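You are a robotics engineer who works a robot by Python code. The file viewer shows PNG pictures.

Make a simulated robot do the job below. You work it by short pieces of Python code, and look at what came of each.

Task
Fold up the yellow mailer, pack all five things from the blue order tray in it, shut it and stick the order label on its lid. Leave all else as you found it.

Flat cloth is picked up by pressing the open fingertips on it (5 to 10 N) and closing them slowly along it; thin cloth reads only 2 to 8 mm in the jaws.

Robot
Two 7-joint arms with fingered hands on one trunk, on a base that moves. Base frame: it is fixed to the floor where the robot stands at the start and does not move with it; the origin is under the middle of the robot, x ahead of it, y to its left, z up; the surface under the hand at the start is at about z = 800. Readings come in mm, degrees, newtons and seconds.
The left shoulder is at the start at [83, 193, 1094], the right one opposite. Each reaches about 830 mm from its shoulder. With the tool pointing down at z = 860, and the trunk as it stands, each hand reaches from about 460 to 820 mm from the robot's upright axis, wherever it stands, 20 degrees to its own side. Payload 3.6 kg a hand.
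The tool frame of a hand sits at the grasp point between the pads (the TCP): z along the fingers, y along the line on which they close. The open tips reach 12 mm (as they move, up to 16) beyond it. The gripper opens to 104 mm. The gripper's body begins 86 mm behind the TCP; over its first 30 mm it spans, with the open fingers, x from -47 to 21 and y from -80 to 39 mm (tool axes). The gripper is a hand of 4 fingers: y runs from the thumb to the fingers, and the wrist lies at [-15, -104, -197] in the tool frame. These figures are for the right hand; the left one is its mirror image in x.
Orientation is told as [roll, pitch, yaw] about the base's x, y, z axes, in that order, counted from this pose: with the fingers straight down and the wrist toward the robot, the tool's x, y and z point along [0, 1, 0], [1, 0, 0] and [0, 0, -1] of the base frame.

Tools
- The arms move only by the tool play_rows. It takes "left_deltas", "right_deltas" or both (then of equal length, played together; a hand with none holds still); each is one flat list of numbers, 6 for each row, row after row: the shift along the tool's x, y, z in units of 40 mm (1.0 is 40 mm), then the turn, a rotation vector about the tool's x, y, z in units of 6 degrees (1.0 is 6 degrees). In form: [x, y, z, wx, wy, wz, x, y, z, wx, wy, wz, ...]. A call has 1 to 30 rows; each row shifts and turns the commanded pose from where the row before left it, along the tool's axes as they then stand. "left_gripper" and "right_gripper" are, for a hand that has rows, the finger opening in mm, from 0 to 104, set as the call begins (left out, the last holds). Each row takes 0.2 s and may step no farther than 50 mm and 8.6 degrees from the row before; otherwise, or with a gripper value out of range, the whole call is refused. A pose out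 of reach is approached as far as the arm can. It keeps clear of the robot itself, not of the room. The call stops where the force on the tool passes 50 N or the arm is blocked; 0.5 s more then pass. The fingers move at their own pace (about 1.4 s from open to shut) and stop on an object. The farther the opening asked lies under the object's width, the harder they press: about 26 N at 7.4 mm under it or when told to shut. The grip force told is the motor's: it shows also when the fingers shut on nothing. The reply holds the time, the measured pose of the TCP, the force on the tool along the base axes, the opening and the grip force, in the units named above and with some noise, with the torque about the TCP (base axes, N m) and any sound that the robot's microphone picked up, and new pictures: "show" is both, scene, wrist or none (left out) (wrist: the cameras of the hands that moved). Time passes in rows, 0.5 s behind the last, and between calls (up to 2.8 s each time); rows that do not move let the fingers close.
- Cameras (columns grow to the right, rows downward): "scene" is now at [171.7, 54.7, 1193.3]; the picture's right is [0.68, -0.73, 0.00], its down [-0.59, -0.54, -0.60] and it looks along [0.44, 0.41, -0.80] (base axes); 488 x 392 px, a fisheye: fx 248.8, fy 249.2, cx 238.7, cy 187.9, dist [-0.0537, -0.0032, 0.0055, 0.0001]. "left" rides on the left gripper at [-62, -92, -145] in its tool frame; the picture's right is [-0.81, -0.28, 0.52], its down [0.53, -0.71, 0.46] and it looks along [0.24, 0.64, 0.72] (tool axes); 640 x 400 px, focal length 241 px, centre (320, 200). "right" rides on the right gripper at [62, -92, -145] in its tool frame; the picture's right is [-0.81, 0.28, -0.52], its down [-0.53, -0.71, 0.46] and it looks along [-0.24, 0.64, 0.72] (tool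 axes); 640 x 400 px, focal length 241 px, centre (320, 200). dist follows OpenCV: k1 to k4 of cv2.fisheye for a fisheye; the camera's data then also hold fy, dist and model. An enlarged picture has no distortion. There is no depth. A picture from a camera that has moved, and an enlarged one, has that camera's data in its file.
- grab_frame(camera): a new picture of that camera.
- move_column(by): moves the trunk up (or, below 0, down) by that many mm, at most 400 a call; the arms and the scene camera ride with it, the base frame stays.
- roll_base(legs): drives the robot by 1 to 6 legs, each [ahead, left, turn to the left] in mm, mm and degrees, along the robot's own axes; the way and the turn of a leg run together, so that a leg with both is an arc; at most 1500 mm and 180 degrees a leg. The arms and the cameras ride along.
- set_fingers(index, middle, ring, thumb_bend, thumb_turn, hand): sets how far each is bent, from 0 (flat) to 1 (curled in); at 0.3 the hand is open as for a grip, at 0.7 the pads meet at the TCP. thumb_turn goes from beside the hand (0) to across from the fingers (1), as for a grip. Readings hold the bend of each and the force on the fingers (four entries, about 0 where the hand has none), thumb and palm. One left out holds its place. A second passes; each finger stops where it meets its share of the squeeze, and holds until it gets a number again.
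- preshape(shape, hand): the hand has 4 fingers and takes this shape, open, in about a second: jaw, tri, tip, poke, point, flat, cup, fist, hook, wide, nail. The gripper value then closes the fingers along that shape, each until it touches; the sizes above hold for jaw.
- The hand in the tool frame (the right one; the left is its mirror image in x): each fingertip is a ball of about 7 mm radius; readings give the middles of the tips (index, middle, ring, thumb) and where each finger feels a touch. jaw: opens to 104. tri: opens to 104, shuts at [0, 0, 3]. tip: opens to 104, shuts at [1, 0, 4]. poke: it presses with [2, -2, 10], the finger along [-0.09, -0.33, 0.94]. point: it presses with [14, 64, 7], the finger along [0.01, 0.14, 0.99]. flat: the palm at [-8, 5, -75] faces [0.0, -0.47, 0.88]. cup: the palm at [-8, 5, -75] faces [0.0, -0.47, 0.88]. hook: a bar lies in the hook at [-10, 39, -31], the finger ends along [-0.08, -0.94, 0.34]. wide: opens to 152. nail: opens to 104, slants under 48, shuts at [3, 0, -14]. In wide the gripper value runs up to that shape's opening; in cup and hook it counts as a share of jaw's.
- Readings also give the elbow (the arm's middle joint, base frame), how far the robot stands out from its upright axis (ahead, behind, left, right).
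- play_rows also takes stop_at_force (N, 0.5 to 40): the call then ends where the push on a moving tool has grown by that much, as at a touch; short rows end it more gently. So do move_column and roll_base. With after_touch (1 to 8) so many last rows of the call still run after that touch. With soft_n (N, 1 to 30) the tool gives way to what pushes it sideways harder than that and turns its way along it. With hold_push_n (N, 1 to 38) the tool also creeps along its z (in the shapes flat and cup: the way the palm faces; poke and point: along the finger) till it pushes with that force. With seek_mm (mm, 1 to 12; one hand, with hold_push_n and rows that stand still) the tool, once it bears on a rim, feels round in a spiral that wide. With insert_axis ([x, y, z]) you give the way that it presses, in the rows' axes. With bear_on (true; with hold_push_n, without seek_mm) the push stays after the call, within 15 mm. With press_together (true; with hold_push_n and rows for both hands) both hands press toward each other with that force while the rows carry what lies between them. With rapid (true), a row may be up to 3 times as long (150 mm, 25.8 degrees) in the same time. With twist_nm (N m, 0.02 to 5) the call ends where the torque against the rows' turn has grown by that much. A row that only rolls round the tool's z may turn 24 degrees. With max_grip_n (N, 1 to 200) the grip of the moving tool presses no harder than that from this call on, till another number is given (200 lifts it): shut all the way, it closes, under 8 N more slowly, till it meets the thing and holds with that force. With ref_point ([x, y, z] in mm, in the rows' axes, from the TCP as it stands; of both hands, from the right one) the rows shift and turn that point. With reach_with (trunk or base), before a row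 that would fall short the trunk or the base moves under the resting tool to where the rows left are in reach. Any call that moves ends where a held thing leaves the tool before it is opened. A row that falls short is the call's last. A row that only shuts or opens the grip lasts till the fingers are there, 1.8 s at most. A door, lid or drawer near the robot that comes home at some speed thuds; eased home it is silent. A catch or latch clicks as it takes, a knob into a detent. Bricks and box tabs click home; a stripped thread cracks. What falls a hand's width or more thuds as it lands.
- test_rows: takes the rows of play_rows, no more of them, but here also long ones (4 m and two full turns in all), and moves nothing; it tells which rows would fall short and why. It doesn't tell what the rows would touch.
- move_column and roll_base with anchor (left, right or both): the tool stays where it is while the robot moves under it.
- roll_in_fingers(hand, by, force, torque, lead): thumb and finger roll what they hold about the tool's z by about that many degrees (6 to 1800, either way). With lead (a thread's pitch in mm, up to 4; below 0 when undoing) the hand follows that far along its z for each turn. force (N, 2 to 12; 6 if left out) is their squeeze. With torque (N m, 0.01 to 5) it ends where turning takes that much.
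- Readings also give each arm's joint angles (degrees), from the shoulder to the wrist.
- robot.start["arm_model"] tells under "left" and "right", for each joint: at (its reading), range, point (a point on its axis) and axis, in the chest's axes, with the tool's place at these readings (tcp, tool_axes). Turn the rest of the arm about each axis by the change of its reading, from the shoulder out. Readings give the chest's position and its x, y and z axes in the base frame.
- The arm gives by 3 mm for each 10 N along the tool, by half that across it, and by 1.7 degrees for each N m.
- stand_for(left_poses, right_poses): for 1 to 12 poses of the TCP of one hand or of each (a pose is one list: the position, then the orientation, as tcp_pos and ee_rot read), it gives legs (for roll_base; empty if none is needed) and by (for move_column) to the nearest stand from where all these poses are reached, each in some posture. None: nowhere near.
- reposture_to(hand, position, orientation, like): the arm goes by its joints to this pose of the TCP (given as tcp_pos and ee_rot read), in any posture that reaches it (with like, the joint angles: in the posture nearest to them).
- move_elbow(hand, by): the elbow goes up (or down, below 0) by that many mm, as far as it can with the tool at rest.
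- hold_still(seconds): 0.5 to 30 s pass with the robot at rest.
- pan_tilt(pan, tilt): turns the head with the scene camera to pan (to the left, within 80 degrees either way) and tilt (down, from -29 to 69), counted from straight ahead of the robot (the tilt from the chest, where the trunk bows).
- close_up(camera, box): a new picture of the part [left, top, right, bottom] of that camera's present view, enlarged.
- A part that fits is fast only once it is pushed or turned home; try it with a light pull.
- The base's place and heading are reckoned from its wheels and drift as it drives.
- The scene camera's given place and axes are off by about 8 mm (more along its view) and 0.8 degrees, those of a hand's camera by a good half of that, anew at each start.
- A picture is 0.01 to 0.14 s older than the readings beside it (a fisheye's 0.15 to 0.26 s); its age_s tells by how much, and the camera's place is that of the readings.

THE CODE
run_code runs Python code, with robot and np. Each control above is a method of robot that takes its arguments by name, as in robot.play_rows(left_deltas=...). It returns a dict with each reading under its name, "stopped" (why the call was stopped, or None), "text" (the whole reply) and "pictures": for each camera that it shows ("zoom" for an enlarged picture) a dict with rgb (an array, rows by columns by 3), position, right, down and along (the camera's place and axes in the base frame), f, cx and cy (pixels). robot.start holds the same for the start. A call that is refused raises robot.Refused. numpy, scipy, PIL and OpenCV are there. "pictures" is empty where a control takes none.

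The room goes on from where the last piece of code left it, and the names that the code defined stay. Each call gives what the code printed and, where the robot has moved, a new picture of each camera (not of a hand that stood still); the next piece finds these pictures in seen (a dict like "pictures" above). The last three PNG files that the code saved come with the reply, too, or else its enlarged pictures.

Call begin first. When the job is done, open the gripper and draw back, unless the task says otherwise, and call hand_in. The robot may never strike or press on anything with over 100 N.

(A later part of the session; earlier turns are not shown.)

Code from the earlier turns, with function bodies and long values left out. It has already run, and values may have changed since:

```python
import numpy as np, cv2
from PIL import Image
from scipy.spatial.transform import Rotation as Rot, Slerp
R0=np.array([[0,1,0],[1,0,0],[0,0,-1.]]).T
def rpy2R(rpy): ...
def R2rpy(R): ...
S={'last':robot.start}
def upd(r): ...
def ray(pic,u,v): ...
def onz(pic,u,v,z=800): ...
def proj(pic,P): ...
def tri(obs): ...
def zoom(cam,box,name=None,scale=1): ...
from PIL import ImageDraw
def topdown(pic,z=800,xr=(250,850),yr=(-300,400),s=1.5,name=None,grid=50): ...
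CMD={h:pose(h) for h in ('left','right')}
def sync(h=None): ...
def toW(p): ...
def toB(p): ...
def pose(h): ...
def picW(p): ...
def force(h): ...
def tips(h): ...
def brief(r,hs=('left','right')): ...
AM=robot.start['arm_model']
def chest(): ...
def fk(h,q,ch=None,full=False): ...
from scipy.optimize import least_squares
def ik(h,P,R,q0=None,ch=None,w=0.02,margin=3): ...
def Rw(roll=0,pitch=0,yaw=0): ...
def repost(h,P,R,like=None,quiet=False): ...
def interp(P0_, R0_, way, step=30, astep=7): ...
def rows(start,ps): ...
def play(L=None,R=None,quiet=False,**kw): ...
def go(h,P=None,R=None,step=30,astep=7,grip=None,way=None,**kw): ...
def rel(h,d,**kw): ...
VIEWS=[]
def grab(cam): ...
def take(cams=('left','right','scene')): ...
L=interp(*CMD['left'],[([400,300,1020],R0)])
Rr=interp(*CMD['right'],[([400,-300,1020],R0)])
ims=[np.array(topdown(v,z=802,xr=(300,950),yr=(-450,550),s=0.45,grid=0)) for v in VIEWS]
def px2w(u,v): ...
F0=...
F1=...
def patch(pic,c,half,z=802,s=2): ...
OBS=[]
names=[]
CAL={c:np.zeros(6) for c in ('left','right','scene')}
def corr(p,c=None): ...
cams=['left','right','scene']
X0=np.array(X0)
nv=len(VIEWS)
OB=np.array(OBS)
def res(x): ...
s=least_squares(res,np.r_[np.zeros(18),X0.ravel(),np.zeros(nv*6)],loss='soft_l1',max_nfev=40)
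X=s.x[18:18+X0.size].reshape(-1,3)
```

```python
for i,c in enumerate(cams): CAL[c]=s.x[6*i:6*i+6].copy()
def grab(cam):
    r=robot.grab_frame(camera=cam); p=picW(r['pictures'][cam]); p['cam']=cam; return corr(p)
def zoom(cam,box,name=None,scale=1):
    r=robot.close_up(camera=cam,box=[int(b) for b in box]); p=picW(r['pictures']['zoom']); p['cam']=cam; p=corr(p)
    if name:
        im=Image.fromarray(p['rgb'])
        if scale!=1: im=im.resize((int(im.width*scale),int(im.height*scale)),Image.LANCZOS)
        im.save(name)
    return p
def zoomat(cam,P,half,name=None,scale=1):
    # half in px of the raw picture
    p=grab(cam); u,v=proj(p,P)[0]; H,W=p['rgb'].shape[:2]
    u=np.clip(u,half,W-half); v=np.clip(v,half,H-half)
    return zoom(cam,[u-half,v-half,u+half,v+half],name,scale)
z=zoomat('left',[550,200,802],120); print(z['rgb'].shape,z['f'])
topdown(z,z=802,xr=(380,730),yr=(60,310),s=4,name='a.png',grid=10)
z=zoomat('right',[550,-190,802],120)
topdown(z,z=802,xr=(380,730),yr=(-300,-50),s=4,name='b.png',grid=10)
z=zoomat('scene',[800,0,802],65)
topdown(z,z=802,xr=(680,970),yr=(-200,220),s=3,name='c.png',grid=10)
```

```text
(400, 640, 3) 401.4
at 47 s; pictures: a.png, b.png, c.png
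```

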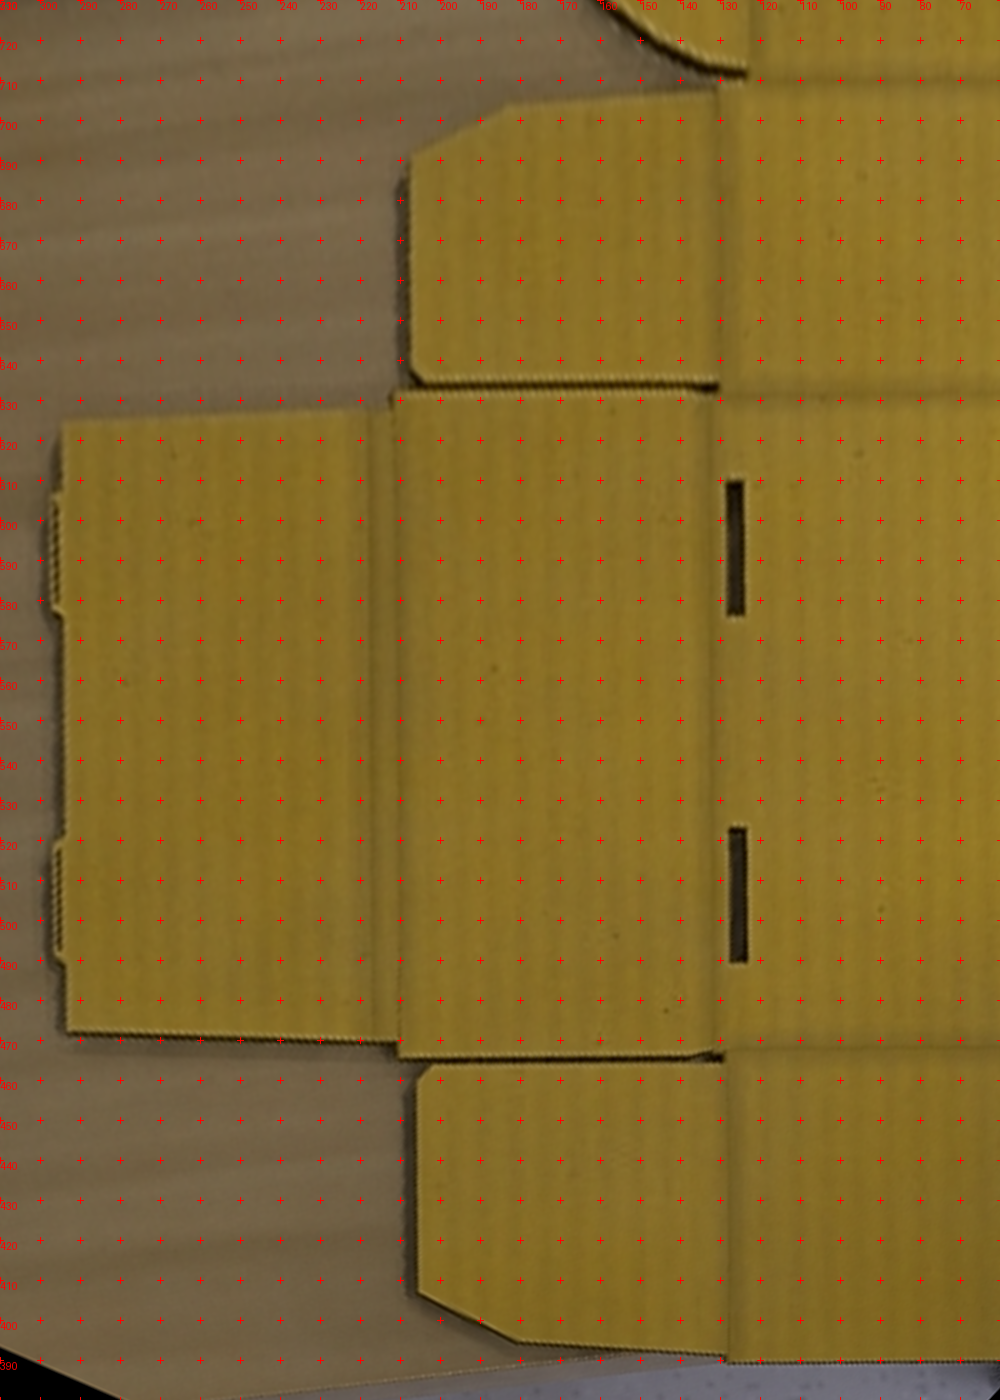

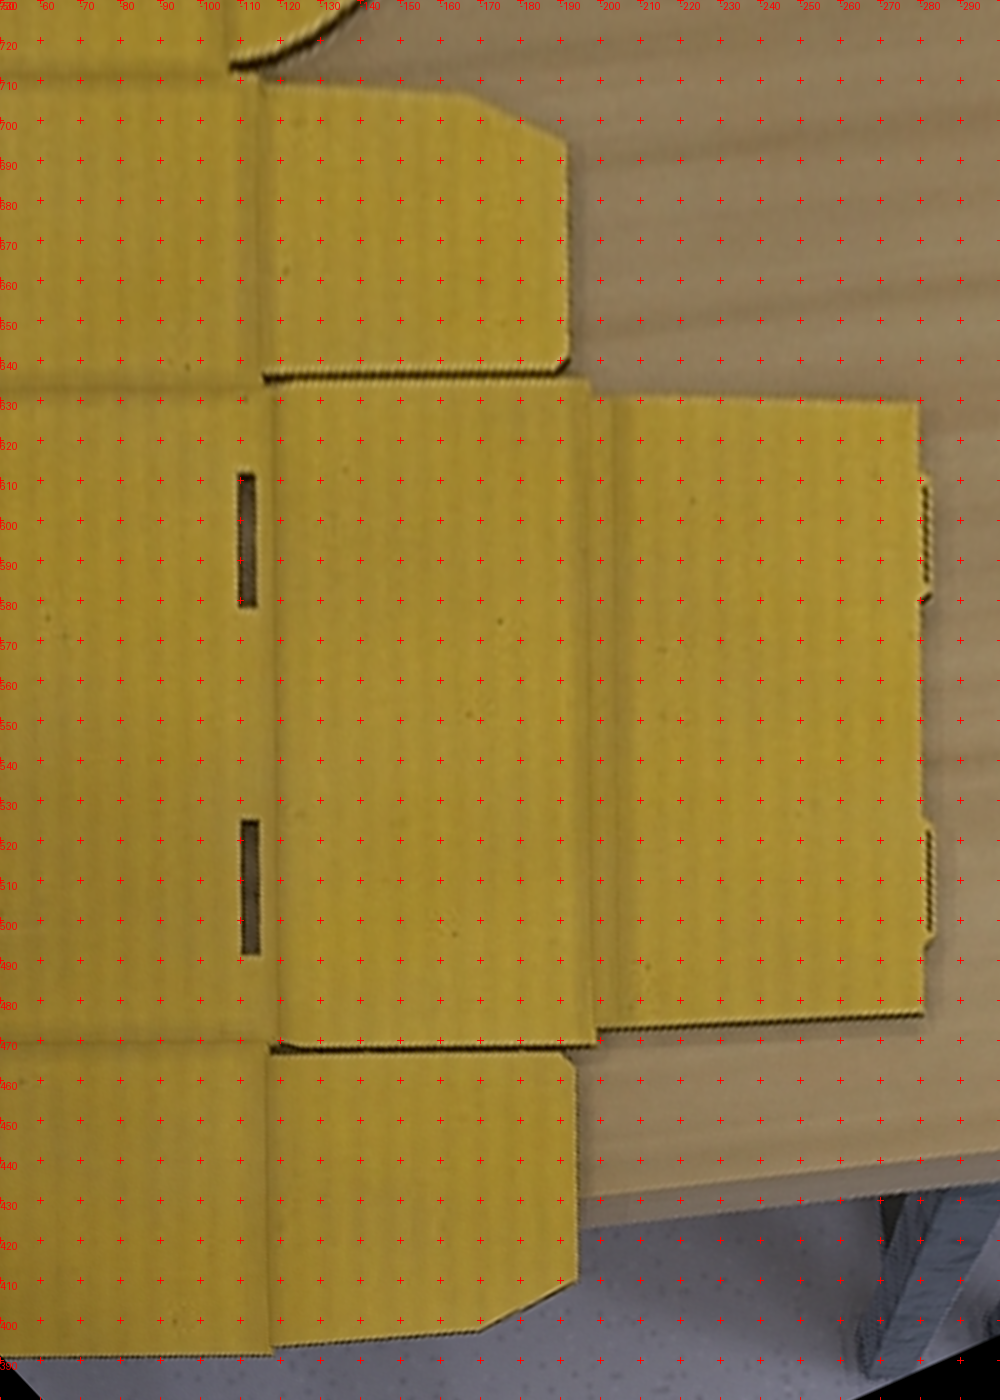

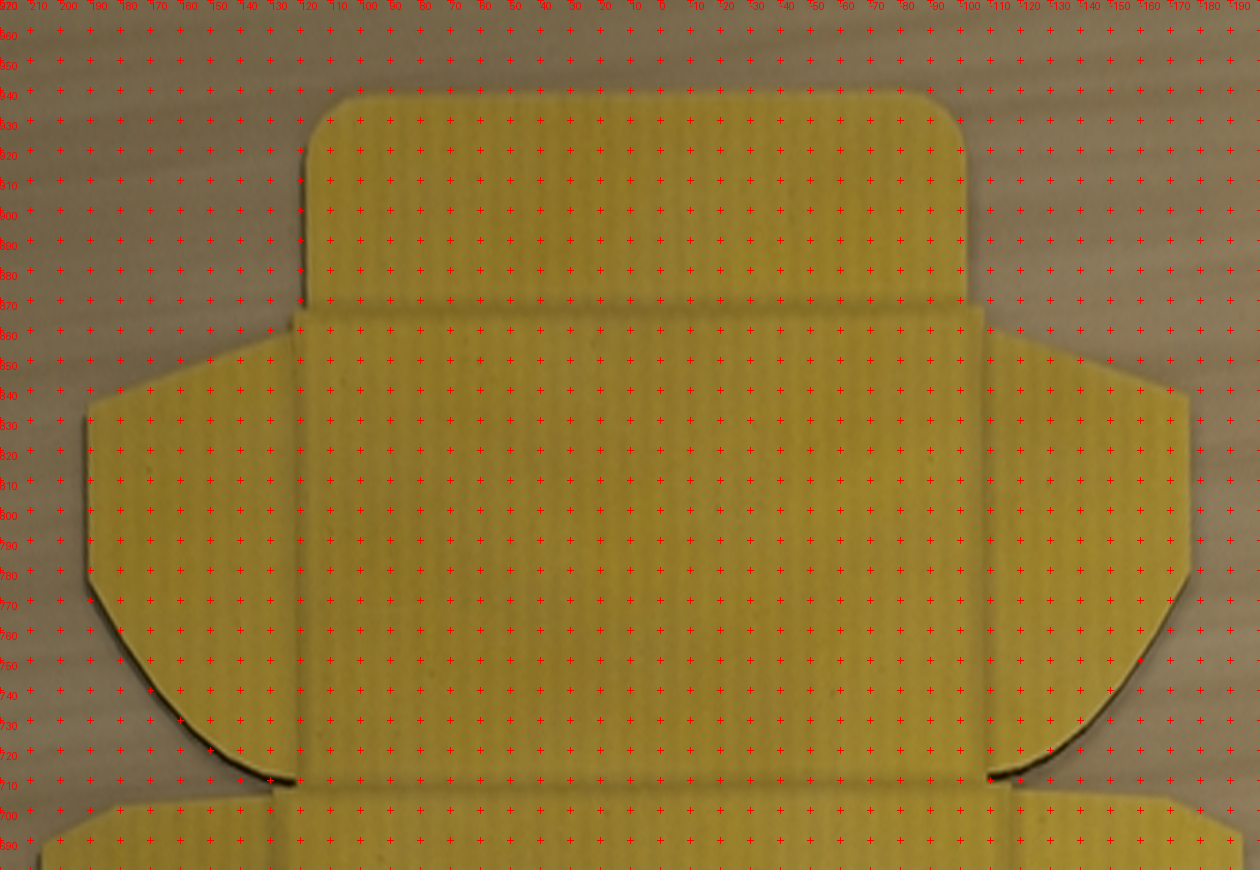

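```python
def shape(h,s,quiet=True):
    r=upd(robot.preshape(shape=s,hand=h))
    if not quiet: brief(r,(h,))
    return r
def planeview(pic,O,U,V,ur,vr,s=3,name=None,grid=20):
    # picture laid on the plane O+u*U+v*V ; u to the right, v downward
    W=int((ur[1]-ur[0])*s);H=int((vr[1]-vr[0])*s)
    jj,ii=np.meshgrid(np.arange(W),np.arange(H)); u=ur[0]+jj.ravel()/s; v=vr[0]+ii.ravel()/s
    P=np.asarray(O,float)+u[:,None]*np.asarray(U,float)+v[:,None]*np.asarray(V,float)
    uv=proj(pic,P).astype(np.float32); uv[((P-pic['position'])@pic['along'])<=0]=-10
    im=Image.fromarray(cv2.remap(pic['rgb'],uv[:,0].reshape(H,W),uv[:,1].reshape(H,W),cv2.INTER_CUBIC)); d=ImageDraw.Draw(im)
    if grid:
        us=range(int(np.ceil(ur[0]/grid)*grid),int(ur[1])+1,grid); vs=range(int(np.ceil(vr[0]/grid)*grid),int(vr[1])+1,grid)
        for a in us:
            d.text(((a-ur[0])*s,0),str(a),fill='red')
            for b in vs:
                x,y=(a-ur[0])*s,(b-vr[0])*s; d.line([x-2,y,x+2,y],fill='red');d.line([x,y-2,x,y+2],fill='red')
        for b in vs: d.text((0,(b-vr[0])*s),str(b),fill='red')
    if name: im.save(name)
    return im
PR=np.array([520,-120,930.]); q,e,er=ik('right',PR,R0,q0=[25,30,-10,110,10,-80,20]); print(q,e,er)
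repost('right',PR,R0,like=q)
PL=np.array([600,170,960.]); RL=Rw(-20,0,-55); q,e,er=ik('left',PL,RL,q0=[45,40,-30,100,30,-70,0]); print(q,e,er)
repost('left',PL,RL,like=q)
ims=[]
for s_ in ('jaw','point','poke','flat','nail','hook'):
    r=shape('right',s_); print(s_,r['right_bend'],r['right_fingertips'],r['right_grip_width'])
    p,R=pose('right'); z=zoomat('left',p+R@[0,0,-50],110)
    ims.append(np.array(planeview(z,p,R[:,1],R[:,2],(-120,130),(-170,30),s=2.4)))
print(z['position'])
Image.fromarray(np.vstack([np.hstack(ims[:3]),np.hstack(ims[3:])])).save('a.png')
```

```text
[ 43.9  12.5 -21.  109.8   6.7 -93.1  23.8] 0.002604987057701837 0.001623533390901679
R p=[ 519.7 -121.   929.6] rpy=[ 0.1 -0.1 -0.1] F=[-0.4 -0.1  0.2] T=[0.0, 0.0, -0.01] w=103.7 gf=0.0 ff=[0.0, 0.0, 0.0, 0.0, 0.0, 0.0] q=[ 44  13 -21 110   7 -93  24]
[ 79.7  17.1 -16.4  41.3  63.9 -91.6 -46.7] 0.027260959114911953 0.013183783427054703
L p=[598.1 170.4 959.8] rpy=[-20.1  -0.2 -55.1] F=[ 1.2  0.4 -0.2] T=[0.01, -0.01, 0.03] w=103.8 gf=0.1 ff=[0.0, 0.0, 0.1, 0.1, 0.0, 0.0] q=[ 79  17 -15  42  63 -92 -47]
jaw [0.3, 0.3, 0.3, 0.3, 0.97] [[5.7, 58.0, 2.2], [-11.5, 59.4, 4.5], [-27.5, 59.1, 0.0], [0.4, -58.6, 1.5]] 103.7
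point [0.26, 0.98, 0.97, 1.0, 0.6] [[12.1, 62.5, 1.5], [-8.9, -7.0, -53.6], [-24.8, -9.8, -57.8], [17.9, 32.6, -27.2]] 0.0
poke [0.61, 0.91, 0.92, 0.0, 0.07] [[-0.3, 11.9, 5.8], [-8.5, -3.0, -44.0], [-25.4, -6.3, -49.5], [36.1, 39.0, -31.2]] 0.0
flat [0.03, 0.02, 0.06, 0.34, 0.28] [[10.4, 92.4, -19.4], [-10.7, 102.6, -16.1], [-31.9, 92.2, -18.8], [45.7, 51.5, -42.1]] 0.0
nail [0.31, 0.9, 0.93, 0.33, 0.9] [[-0.2, 58.8, 2.0], [-8.0, -2.1, -42.0], [-24.4, -7.1, -51.3], [9.0, -52.8, 4.4]] 93.4
hook [0.55, 0.5, 0.55, 0.76, 0.15] [[8.5, 36.3, -13.9], [-10.8, 39.2, -8.8], [-27.2, 34.4, -14.9], [48.3, 49.7, -42.0]] 39.9
[ 537.6  240.3 1114.5]
at 61 s; pictures: scene, right, left, a.png
```

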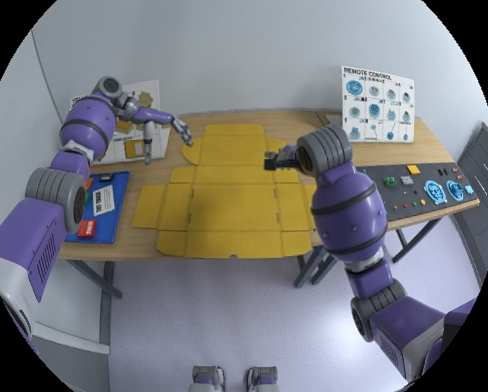

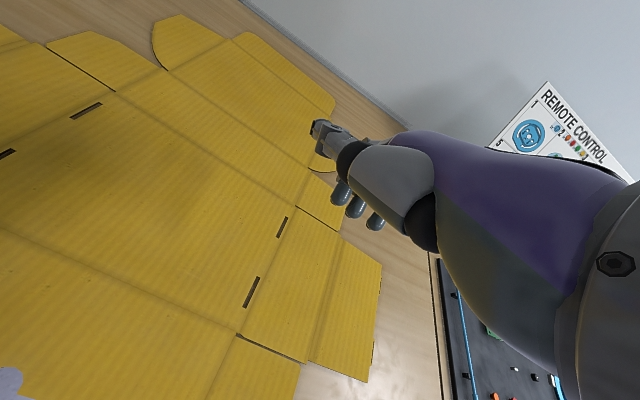

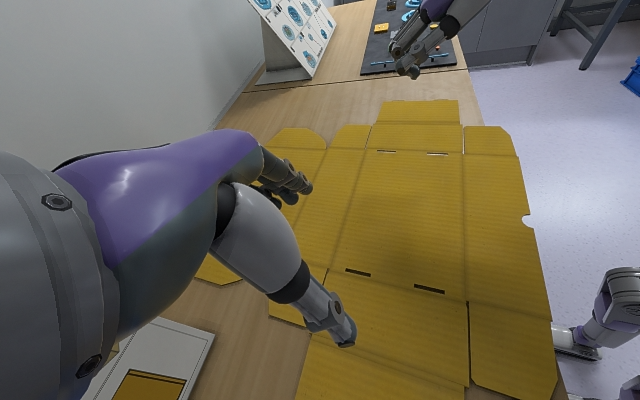

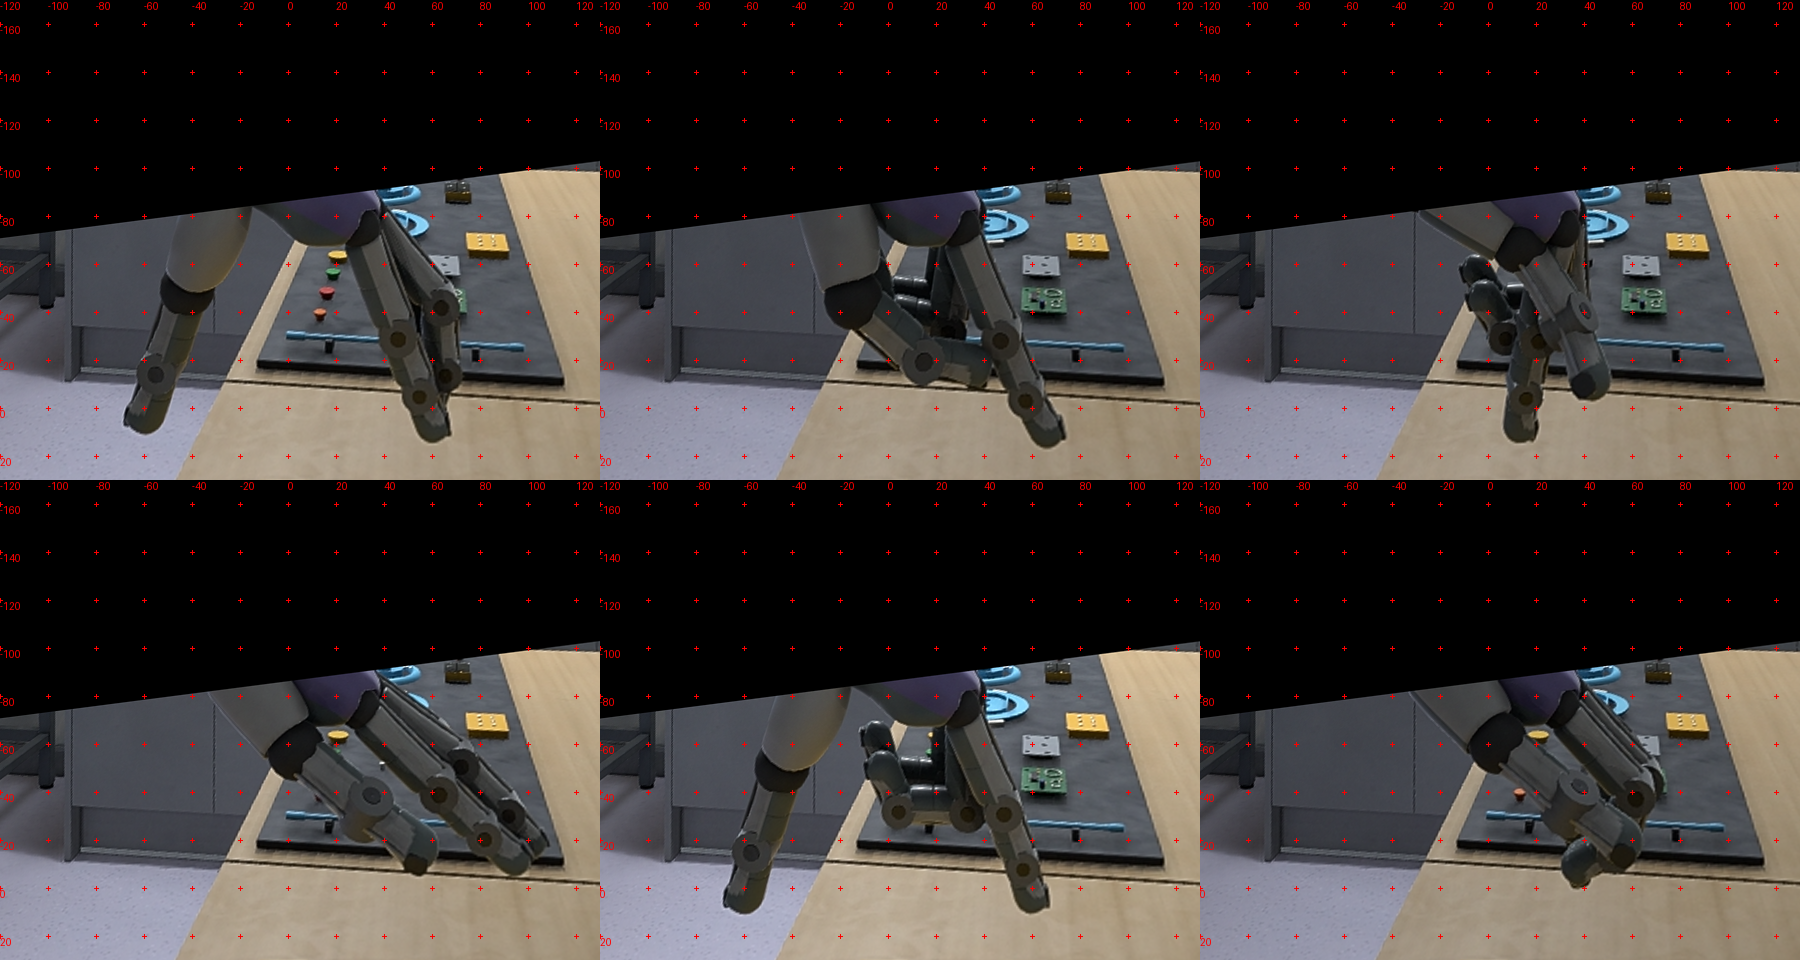

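```python
PL=np.array([590,130,900.]); RL=Rw(-48,0,-55); q,e,er=ik('left',PL,RL); print(q,e,er)
go('right',[520,-170,930.])
go('left',PL,RL)
ims=[]
for s_,g in (('jaw',104),('jaw',0),('nail',30),('nail',0)):
    shape('right',s_); r=go('right',way=[(CMD['right'][0],None)]*8,grip=g,quiet=True); print(s_,r['right_bend'],r['right_fingertips'],r['right_grip_width'])
    p,R=pose('right')
    if g==104:
        z=zoomat('left',p+R@[0,-40,-100],150); planeview(z,p,R[:,1],R[:,2],(-260,130),(-300,30),s=2.4,name='b.png')
    else:
        z=zoomat('left',p+R@[0,0,-40],50)
        ims.append(np.array(planeview(z,p,R[:,1],R[:,2],(-70,70),(-100,20),s=4.4,grid=10)))
print(z['position'])
Image.fromarray(np.hstack(ims)).save('a.png')
```

```text
[ 84.4  11.1 -11.6  11.1  68.7 -87.7 -51.4] 22.79021653541127 9.864993626247315
R p=[ 520.  -171.1  930.6] rpy=[ 0.2 -0.3  0. ] F=[ 0.1  0.5 -0.2] T=[-0.01, -0.02, -0.04] w=39.9 gf=0.2 ff=[0.0, 0.0, 0.1, 0.0, 0.0, 0.0] q=[ 42  18 -15 111  12 -91  20]
  >> right joints allow a turn about the tool's z of: [100.0, -200.0]
L p=[595.8 157.6 942.8] rpy=[-27.9  -0.1 -54.9] F=[-0.1  0.   0.1] T=[0.03, -0.06, -0.02] w=103.8 gf=0.1 ff=[0.0, 0.0, 0.1, 0.0, 0.1, 0.1] q=[ 94  11 -14   6  62 -88 -61]
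  >> left hand out of reach, approached as far as the arm can: row 2 (row 2: the arm is stretched; short by 16.0 mm and 6.0 degrees)
  >> left joints allow a turn about the tool's z of: [0.0, 0.0]
jaw [0.3, 0.3, 0.3, 0.3, 0.97] [[5.7, 58.3, 2.6], [-10.8, 58.9, 3.5], [-27.7, 60.1, -0.2], [0.3, -60.7, 2.5]] 103.3
jaw [0.38, 0.72, 0.61, 0.7, 1.0] [[5.9, 48.9, 3.5], [-11.5, 0.8, 2.8], [-27.8, 18.9, 1.3], [1.7, 1.6, 1.3]] 15.5
nail [0.7, 0.93, 0.95, 0.5, 1.0] [[1.9, 21.3, -13.7], [-8.7, -4.3, -47.1], [-24.8, -7.1, -54.5], [2.0, -22.8, -15.3]] 29.5
nail [0.37, 0.93, 0.95, 0.5, 1.0] [[0.1, 44.9, 6.3], [-8.7, -4.3, -47.1], [-24.8, -7.1, -54.5], [2.3, -14.6, -14.8]] 57.9
[ 551.   242.4 1098.3]
at 89 s; pictures: scene, right, left, b.png, a.png
```

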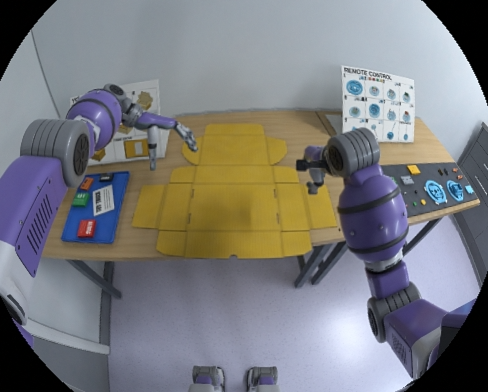

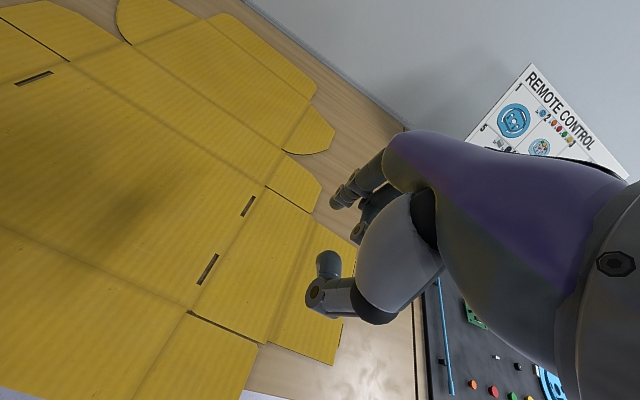

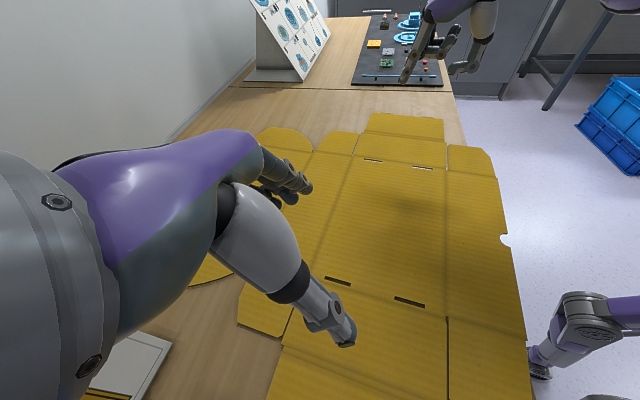

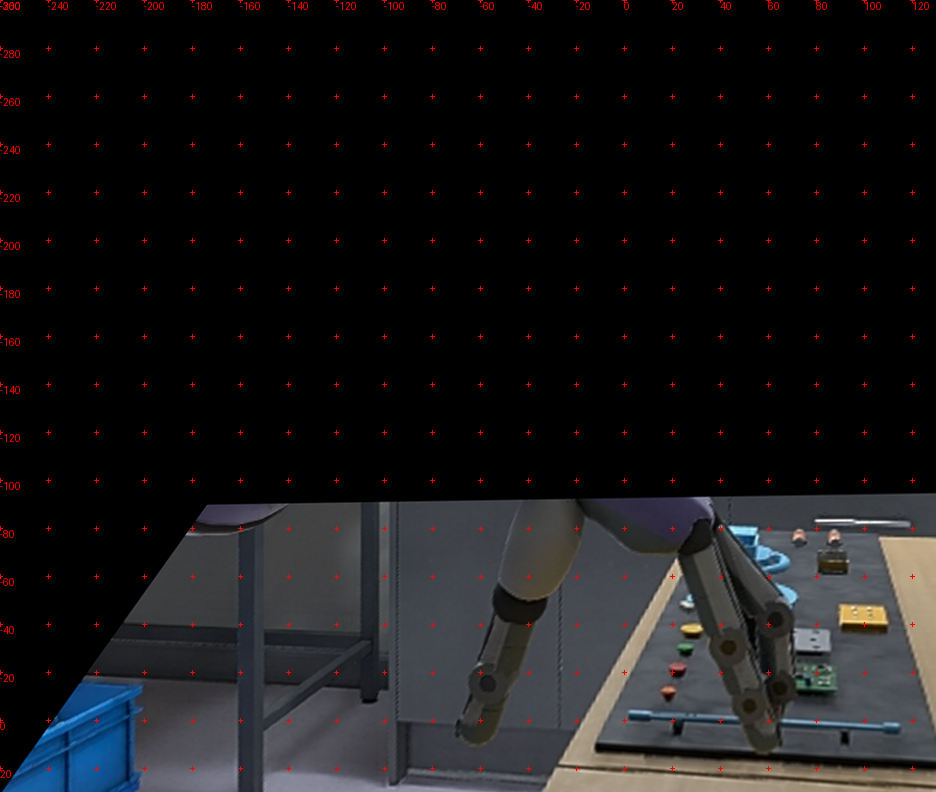

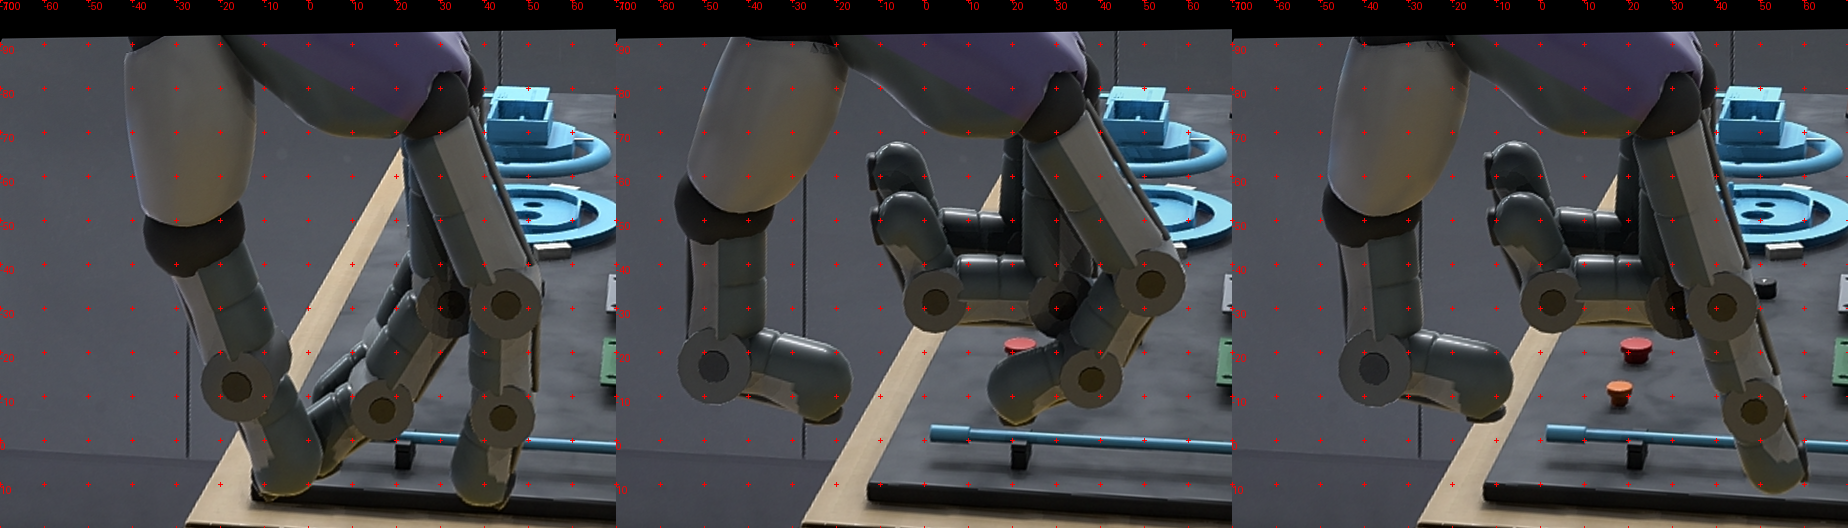

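```python
def ikbest(h,P,R,n=12,seed=0,pref=(35,35,-15,105,20,-70,10)):
    rng=np.random.default_rng(seed); rg=np.array(AM[h]['range']); best=[]
    for i in range(n):
        q0=np.array(pref,float) if i==0 else np.array(pref)+rng.normal(0,35,7)
        q,e,er=ik(h,np.array(P,float),R,q0=q0,margin=4)
        if e<1 and er<0.5:
            q,e,er=ik(h,np.array(P,float),R,q0=(q+np.array(pref))/2,margin=4) if ik(h,np.array(P,float),R,q0=(q+np.array(pref))/2,margin=4)[1]<1 else (q,e,er)
        m=np.minimum(q-rg[:,0],rg[:,1]-q)
        best.append((e*10+er*30+np.linalg.norm(q-np.array(pref))+np.sum(np.maximum(0,20-m))*3,q,e,er))
    best.sort(key=lambda a:a[0]); return best[0][1:]
def test(h,way,step=45,astep=8):
    ps=interp(*CMD[h],way,4000,170)
    r=robot.test_rows(**{h+'_deltas':rows(CMD[h],ps)}); print(r['text'])
r=go('right',way=[(CMD['right'][0],None)]*3,grip=90,quiet=True); shape('right','point'); upd(robot.hold_still(seconds=1)); print(S['last']['right_fingertips'],S['last']['right_bend'])
for yaw in (-90,-60,-45):
    print(yaw,ikbest('left',[565,20,812],Rw(0,0,yaw),n=3))
TP=np.array([12,63,2.])
for pit,yaw in ((-45,0),(-45,30),(-45,45),(-30,30),(-60,40)):
    R=Rw(0,pit,yaw)
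    for tip in ([370,-80,785],[470,-80,860]):
        q,e,er=ikbest('right',np.array(tip)-R@TP,R,n=3); print(pit,yaw,tip,q,round(e,1),round(er,1),fk('right',q,full=True)[2][3])
```

```text
[[13.6, 62.7, 0.4], [-8.6, -7.0, -56.9], [-24.7, -9.2, -62.9], [17.5, 31.1, -27.0]] [0.29, 1.0, 1.0, 0.99, 0.87]
-90 (array([ 69.1,  -1.4, -18. ,  36.6,  49.6, -78.7, -83.7]), np.float64(0.021935130201049046), np.float64(0.009377151629650596))
-60 (array([ 56.6,   6.5, -27.9,  63.8,  45.2, -66.2, -42.5]), np.float64(0.007263319182497048), np.float64(0.003371803242655621))
-45 (array([ 53.1,   8.1, -31.1,  71.5,  35.4, -62.2, -21.1]), np.float64(0.004931723390101273), np.float64(0.002047041167779836))
-45 0 [370, -80, 785] [-17.4 -10.7  -4.7  94.   -2.7  24.8  -9.1] 0.0 0.0 [-116.1 -131.8  985.7]
-45 0 [470, -80, 860] [ -7.4 -13.3  -4.6 105.9  -0.3   2.9 -13.8] 0.0 0.0 [ -66.8 -117.7  964.2]
-45 30 [370, -80, 785] [ -4.9  29.8 -25.9  93.1  11.7  24.1   3. ] 0.0 0.0 [ -46.  -335.9  984.2]
-45 30 [470, -80, 860] [  7.7  33.8 -25.9 101.9  16.    6.7   7.9] 0.0 0.0 [  15.4 -354.8  980.8]
-45 45 [370, -80, 785] [  9.3  42.8 -41.1  86.9   8.5  31.6  16.2] 0.0 0.0 [  23.5 -390.  1005. ]
-45 45 [470, -80, 860] [ 26.4  48.5 -47.1  92.8  12.   20.   26. ] 0.0 0.0 [  91.3 -411.6 1027.8]
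-30 30 [370, -80, 785] [ -8.6  32.5 -21.8 109.4  13.   -3.2   3.2] 0.0 0.0 [ -58.5 -350.4  997.6]
-30 30 [470, -80, 860] [  8.5  36.  -23.  114.3  21.8 -20.5   5.7] 0.0 0.0 [  21.6 -366.4  987.6]
-60 40 [370, -80, 785] [ 10.4  29.4 -36.8  67.    6.2  55.1  12.7] 0.0 0.0 [  23.  -329.8  966.3]
-60 40 [470, -80, 860] [ 20.1  34.5 -37.3  78.4   8.7  39.5  19.8] 0.0 0.0 [  70.7 -354.3  979.9]
at 95 s; pictures: scene, right
```

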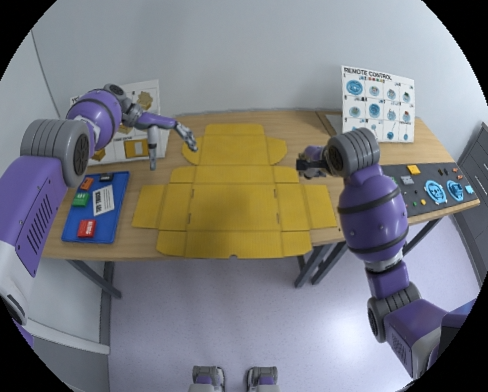

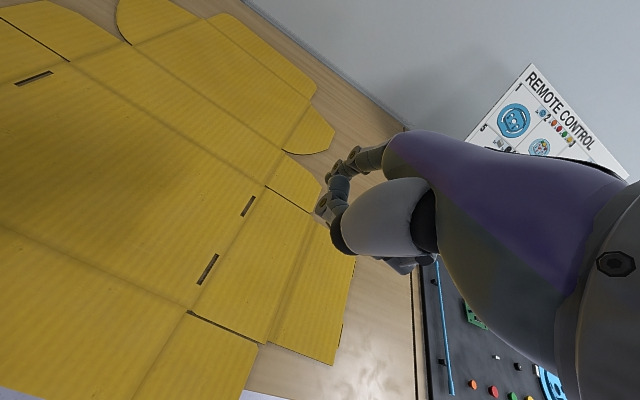

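```python
def mir(h,v): v=np.array(v,float); return v*np.array([-1,1,1]) if h=='left' else v
TPOINT=np.array([13.6,62.7,0.4])
def tipway(h,pts,tp):
    return [(np.array(p,float)-R@mir(h,tp),R) for p,R in pts]
def still(h,n=3,**kw): return go(h,way=[(CMD[h][0],None)]*n,**kw)
sync('left')
Rl=Rw(0,0,-60)
go('left',way=[([575,60,900],Rl),([578,10,825],Rl)])
r=go('left',[578,10,805],step=4,stop_at_force=4)
print(tips('left'))
r=still('left',5,hold_push_n=10,bear_on=True); print(tips('left'))
Rr=Rw(0,-45,25)
go('right',way=tipway('right',[([400,-150,900],Rw(0,-25,15)),([350,-100,830],Rr),([365,-90,783],Rr)],TPOINT))
print(tips('right'))
```

```text
L p=[578.9  11.2 825.2] rpy=[ -0.1   0.5 -59.8] F=[-0.6  0.4 -0.2] T=[0.04, -0.01, 0.02] w=103.8 gf=0.0 ff=[0.0, 0.0, 0.0, 0.1, 0.1, 0.0] q=[ 61   6 -31  60  47 -65 -41]
  >> left joints allow a turn about the tool's z of: [30.0, -130.0]
STOPPED: stopped in row 5 (left hand): the force on the tool changed by as much as was asked; the commanded pose now lies on the row's line, as far along as the tool got
L p=[579.7  10.1 815.8] rpy=[  0.    0.  -59.8] F=[-0.1  1.2  2.2] T=[-0.1, -0.11, -0.01] w=103.9 gf=0.1 ff=[0.1, 2.2, 0.0, 0.1, 0.0, 0.0] q=[ 60   5 -31  58  47 -64 -43]
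  >> left_touch: [-, [9.5, 61.5, 11.4], -, -]
  >> left joints allow a turn about the tool's z of: [30.0, -120.0]
  >> stopped in row 5 (left hand): the force on the tool changed by as much as was asked; the commanded pose now lies on the row's line, as far along as the tool got
[[603.1 -43.9 812.9]
 [618.3 -35.5 811.8]
 [634.2 -27.2 816.1]
 [549.7  60.9 813.7]]
L p=[579.5  11.8 813.3] rpy=[  0.3  -0.8 -59.7] F=[-1.9  1.6  8.8] T=[-0.41, -0.32, 0.04] w=102.9 gf=0.0 ff=[0.0, 9.4, 0.1, 0.0, 0.4, 0.1] q=[ 60   5 -30  57  48 -62 -44]
  >> left_mean force: [-0.91, 0.99, 6.77]
  >> left_still pressing with: 10
  >> left_touch: [-, [8.6, 62.1, 11.2], -, [-0.9, -59.5, 9.0]]
  >> right_mean force: [0.45, -0.02, -0.15]
  >> left joints allow a turn about the tool's z of: [20.0, -120.0]
[[603.  -42.1 811.2]
 [618.7 -34.4 811.3]
 [634.1 -25.3 814.6]
 [549.5  62.6 810.4]]
R p=[ 329.8 -122.2  738.9] rpy=[ -0.1 -45.2  25.3] F=[ 0.2 -0.4 -0.6] T=[0.01, 0.02, -0.03] w=0.0 gf=0.1 ff=[0.0, 0.0, 0.0, 0.0, 0.0, 0.1] q=[ -9  23 -18  93   1  24   8]
  >> left_still pressing with: 10
  >> left_touch: [-, [9.2, 61.9, 11.5], -, -]
  >> right joints allow a turn about the tool's z of: [30.0, -100.0]
[[ 364.2  -90.9  783.1]
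 [ 292.4 -149.2  774. ]
 [ 294.1 -166.3  776.7]
 [ 324.8 -105.1  780. ]]
at 104 s; pictures: scene, right, left
```

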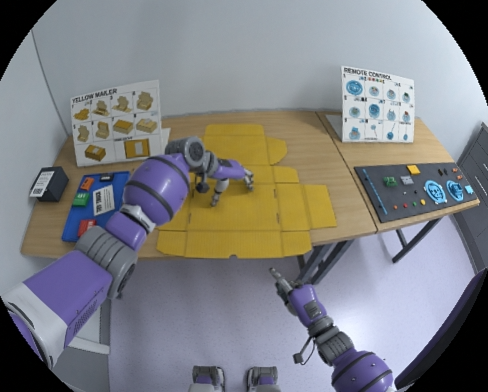

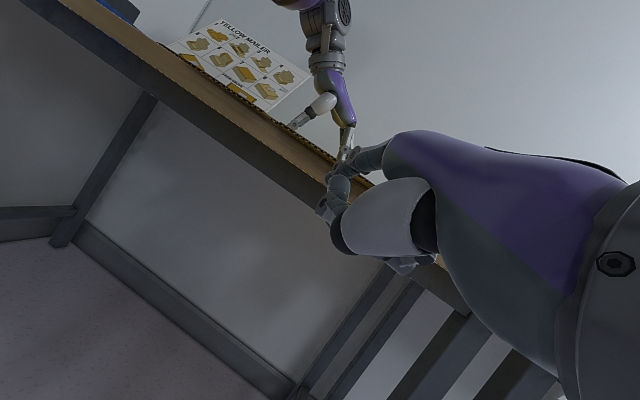

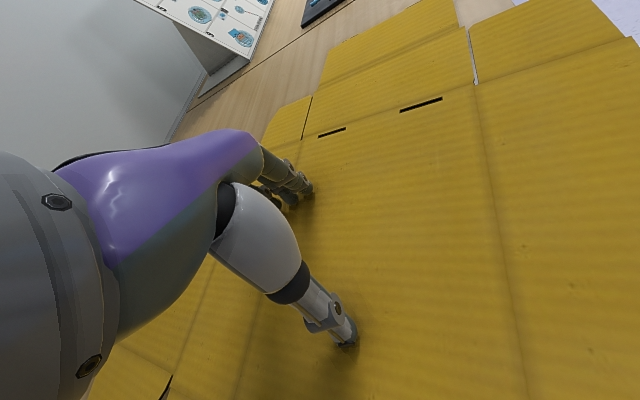

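```python
def arcF(th,r=65,y=-80,off=9,C=(470,803)):
    t=np.radians(th); return [C[0]-r*np.cos(t)-off*np.sin(t),y,C[1]+r*np.sin(t)-off*np.cos(t)]
go('right',way=tipway('right',[([404,-80,785],Rr)],TPOINT),step=10,stop_at_force=4)
for th in (0,5,10,20,30,45):
    r=go('right',way=tipway('right',[(arcF(th),Rr)],TPOINT),step=8,quiet=True)
    print(th,tips('right')[0],r['right_finger forces'],r.get('right_touch'),force('right'),r['left_finger forces'],r['stopped'])
```

```text
R p=[ 370.5 -111.9  740.4] rpy=[ -0.3 -45.3  25.4] F=[-0.7  0.   0.1] T=[0.01, 0.01, -0.03] w=96.1 gf=0.0 ff=[1.2, 0.0, 0.1, 0.0, 0.1, 0.0] q=[ -3  22 -20  90   1  21  10]
  >> left_still pressing with: 10
  >> left_touch: [-, [8.9, 64.9, 10.7], -, [-0.2, -60.1, 9.5]]
  >> right_touch: [[12.8, 66.1, -22.0], -, -, -]
  >> right joints allow a turn about the tool's z of: [30.0, -110.0]
0 [405.5 -81.3 794.6] [2.3, 0.0, 0.1, 0.0, 0.1, 0.0] [[11.5, 65.9, -22.4], None, None, None] [-1.2 -0.5 -2.2] [0.1, 6.6, 0.0, 0.0, 2.3, 0.0] None
5 [403.4 -81.5 799.1] [2.0, 0.0, 0.0, 0.0, 0.0, 0.1] [[11.6, 66.1, -21.6], None, None, None] [-1.1  0.1 -1.8] [0.0, 8.2, 0.1, 0.0, 2.7, 0.0] None
10 [404.8 -81.8 805.1] [2.5, 0.1, 0.0, 0.1, 0.0, 0.0] [[11.5, 66.1, -21.5], None, None, None] [ 0.1  0.2 -2.9] [0.0, 5.9, 0.0, 0.1, 5.3, 0.1] None
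20 [404.2 -80.2 815.9] [3.1, 0.0, 0.0, 0.0, 0.0, 0.0] [[11.7, 66.1, -21.0], None, None, None] [ 0.2 -0.4 -3.5] [0.1, 5.2, 0.0, 0.0, 7.1, 0.0] None
30 [407.3 -81.2 826.4] [4.0, 0.1, 0.0, 0.1, 0.1, 0.0] [[12.0, 65.4, -19.3], None, None, None] [-2.1 -0.  -4.2] [0.0, 2.8, 0.1, 0.1, 8.8, 0.0] None
45 [417.1 -81.9 841.8] [4.3, 0.0, 0.1, 0.0, 0.0, 0.1] [[11.7, 66.7, -18.9], None, None, None] [-2.  -1.1 -4.4] [0.0, 1.2, 0.0, 0.0, 9.4, 0.0] None
at 111 s; pictures: scene, right, left
```

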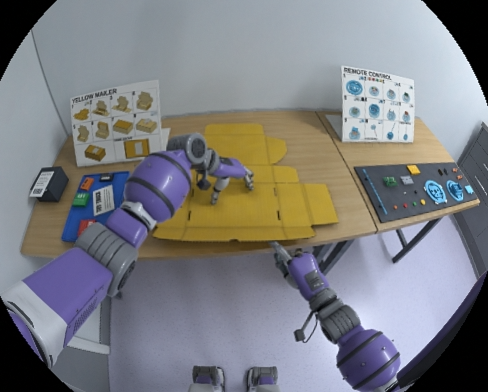

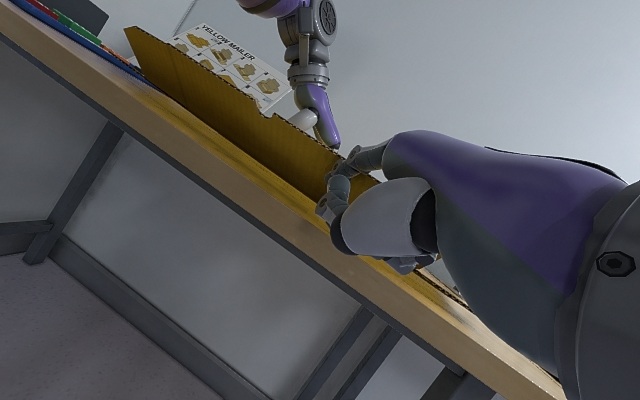

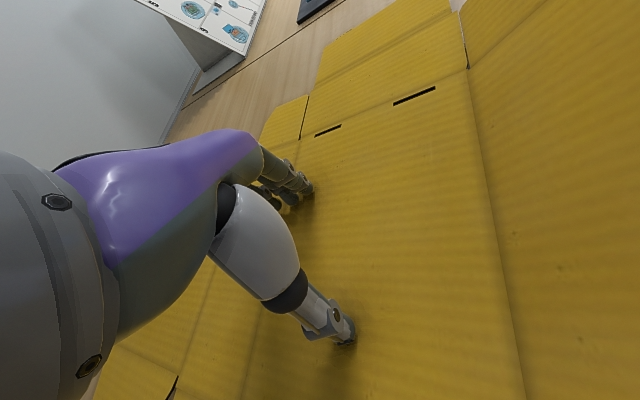

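```python
r=upd(robot.hold_still(seconds=1)); brief(r); print(tips('left'),r['left_bend'],r['right_bend'])
zs=zoomat('scene',[520,0,820],110,'a.png',2)
zr=zoom('right',[100,0,500,330],'b.png',1.5)
```

```text
L p=[580.4  10.8 816.8] rpy=[  0.5   0.7 -60.4] F=[2.1 1.3 9.8] T=[0.38, 0.24, -0.08] w=95.7 gf=0.1 ff=[0.0, 0.8, 0.1, 0.0, 8.5, 0.1] q=[ 61   5 -31  57  47 -64 -43]
R p=[ 383.6 -113.3  797.2] rpy=[ -0.3 -45.   25.4] F=[-1.4 -1.  -4.3] T=[-0.01, -0.01, 0.02] w=0.2 gf=0.0 ff=[3.6, 0.1, 0.0, 0.0, 0.0, 0.1] q=[ -5  25 -18 104   3  10  11]
  >> left_mean force: [1.12, 1.25, 9.85]
  >> left_still pressing with: 10
  >> left_touch: [-, [5.6, 61.8, 12.3], -, [-3.5, -65.5, 7.9]]
  >> right_mean force: [-0.73, -1.53, -3.49]
  >> right_touch: [[12.5, 66.5, -17.5], -, -, -]
[[603.3 -43.4 813.1]
 [619.2 -35.9 812.1]
 [634.6 -27.  816.6]
 [551.5  61.1 816.3]] [0.3, 0.3, 0.3, 0.37, 0.98] [0.29, 1.0, 1.0, 0.99, 0.87]
at 116 s; pictures: scene, a.png, b.png
```

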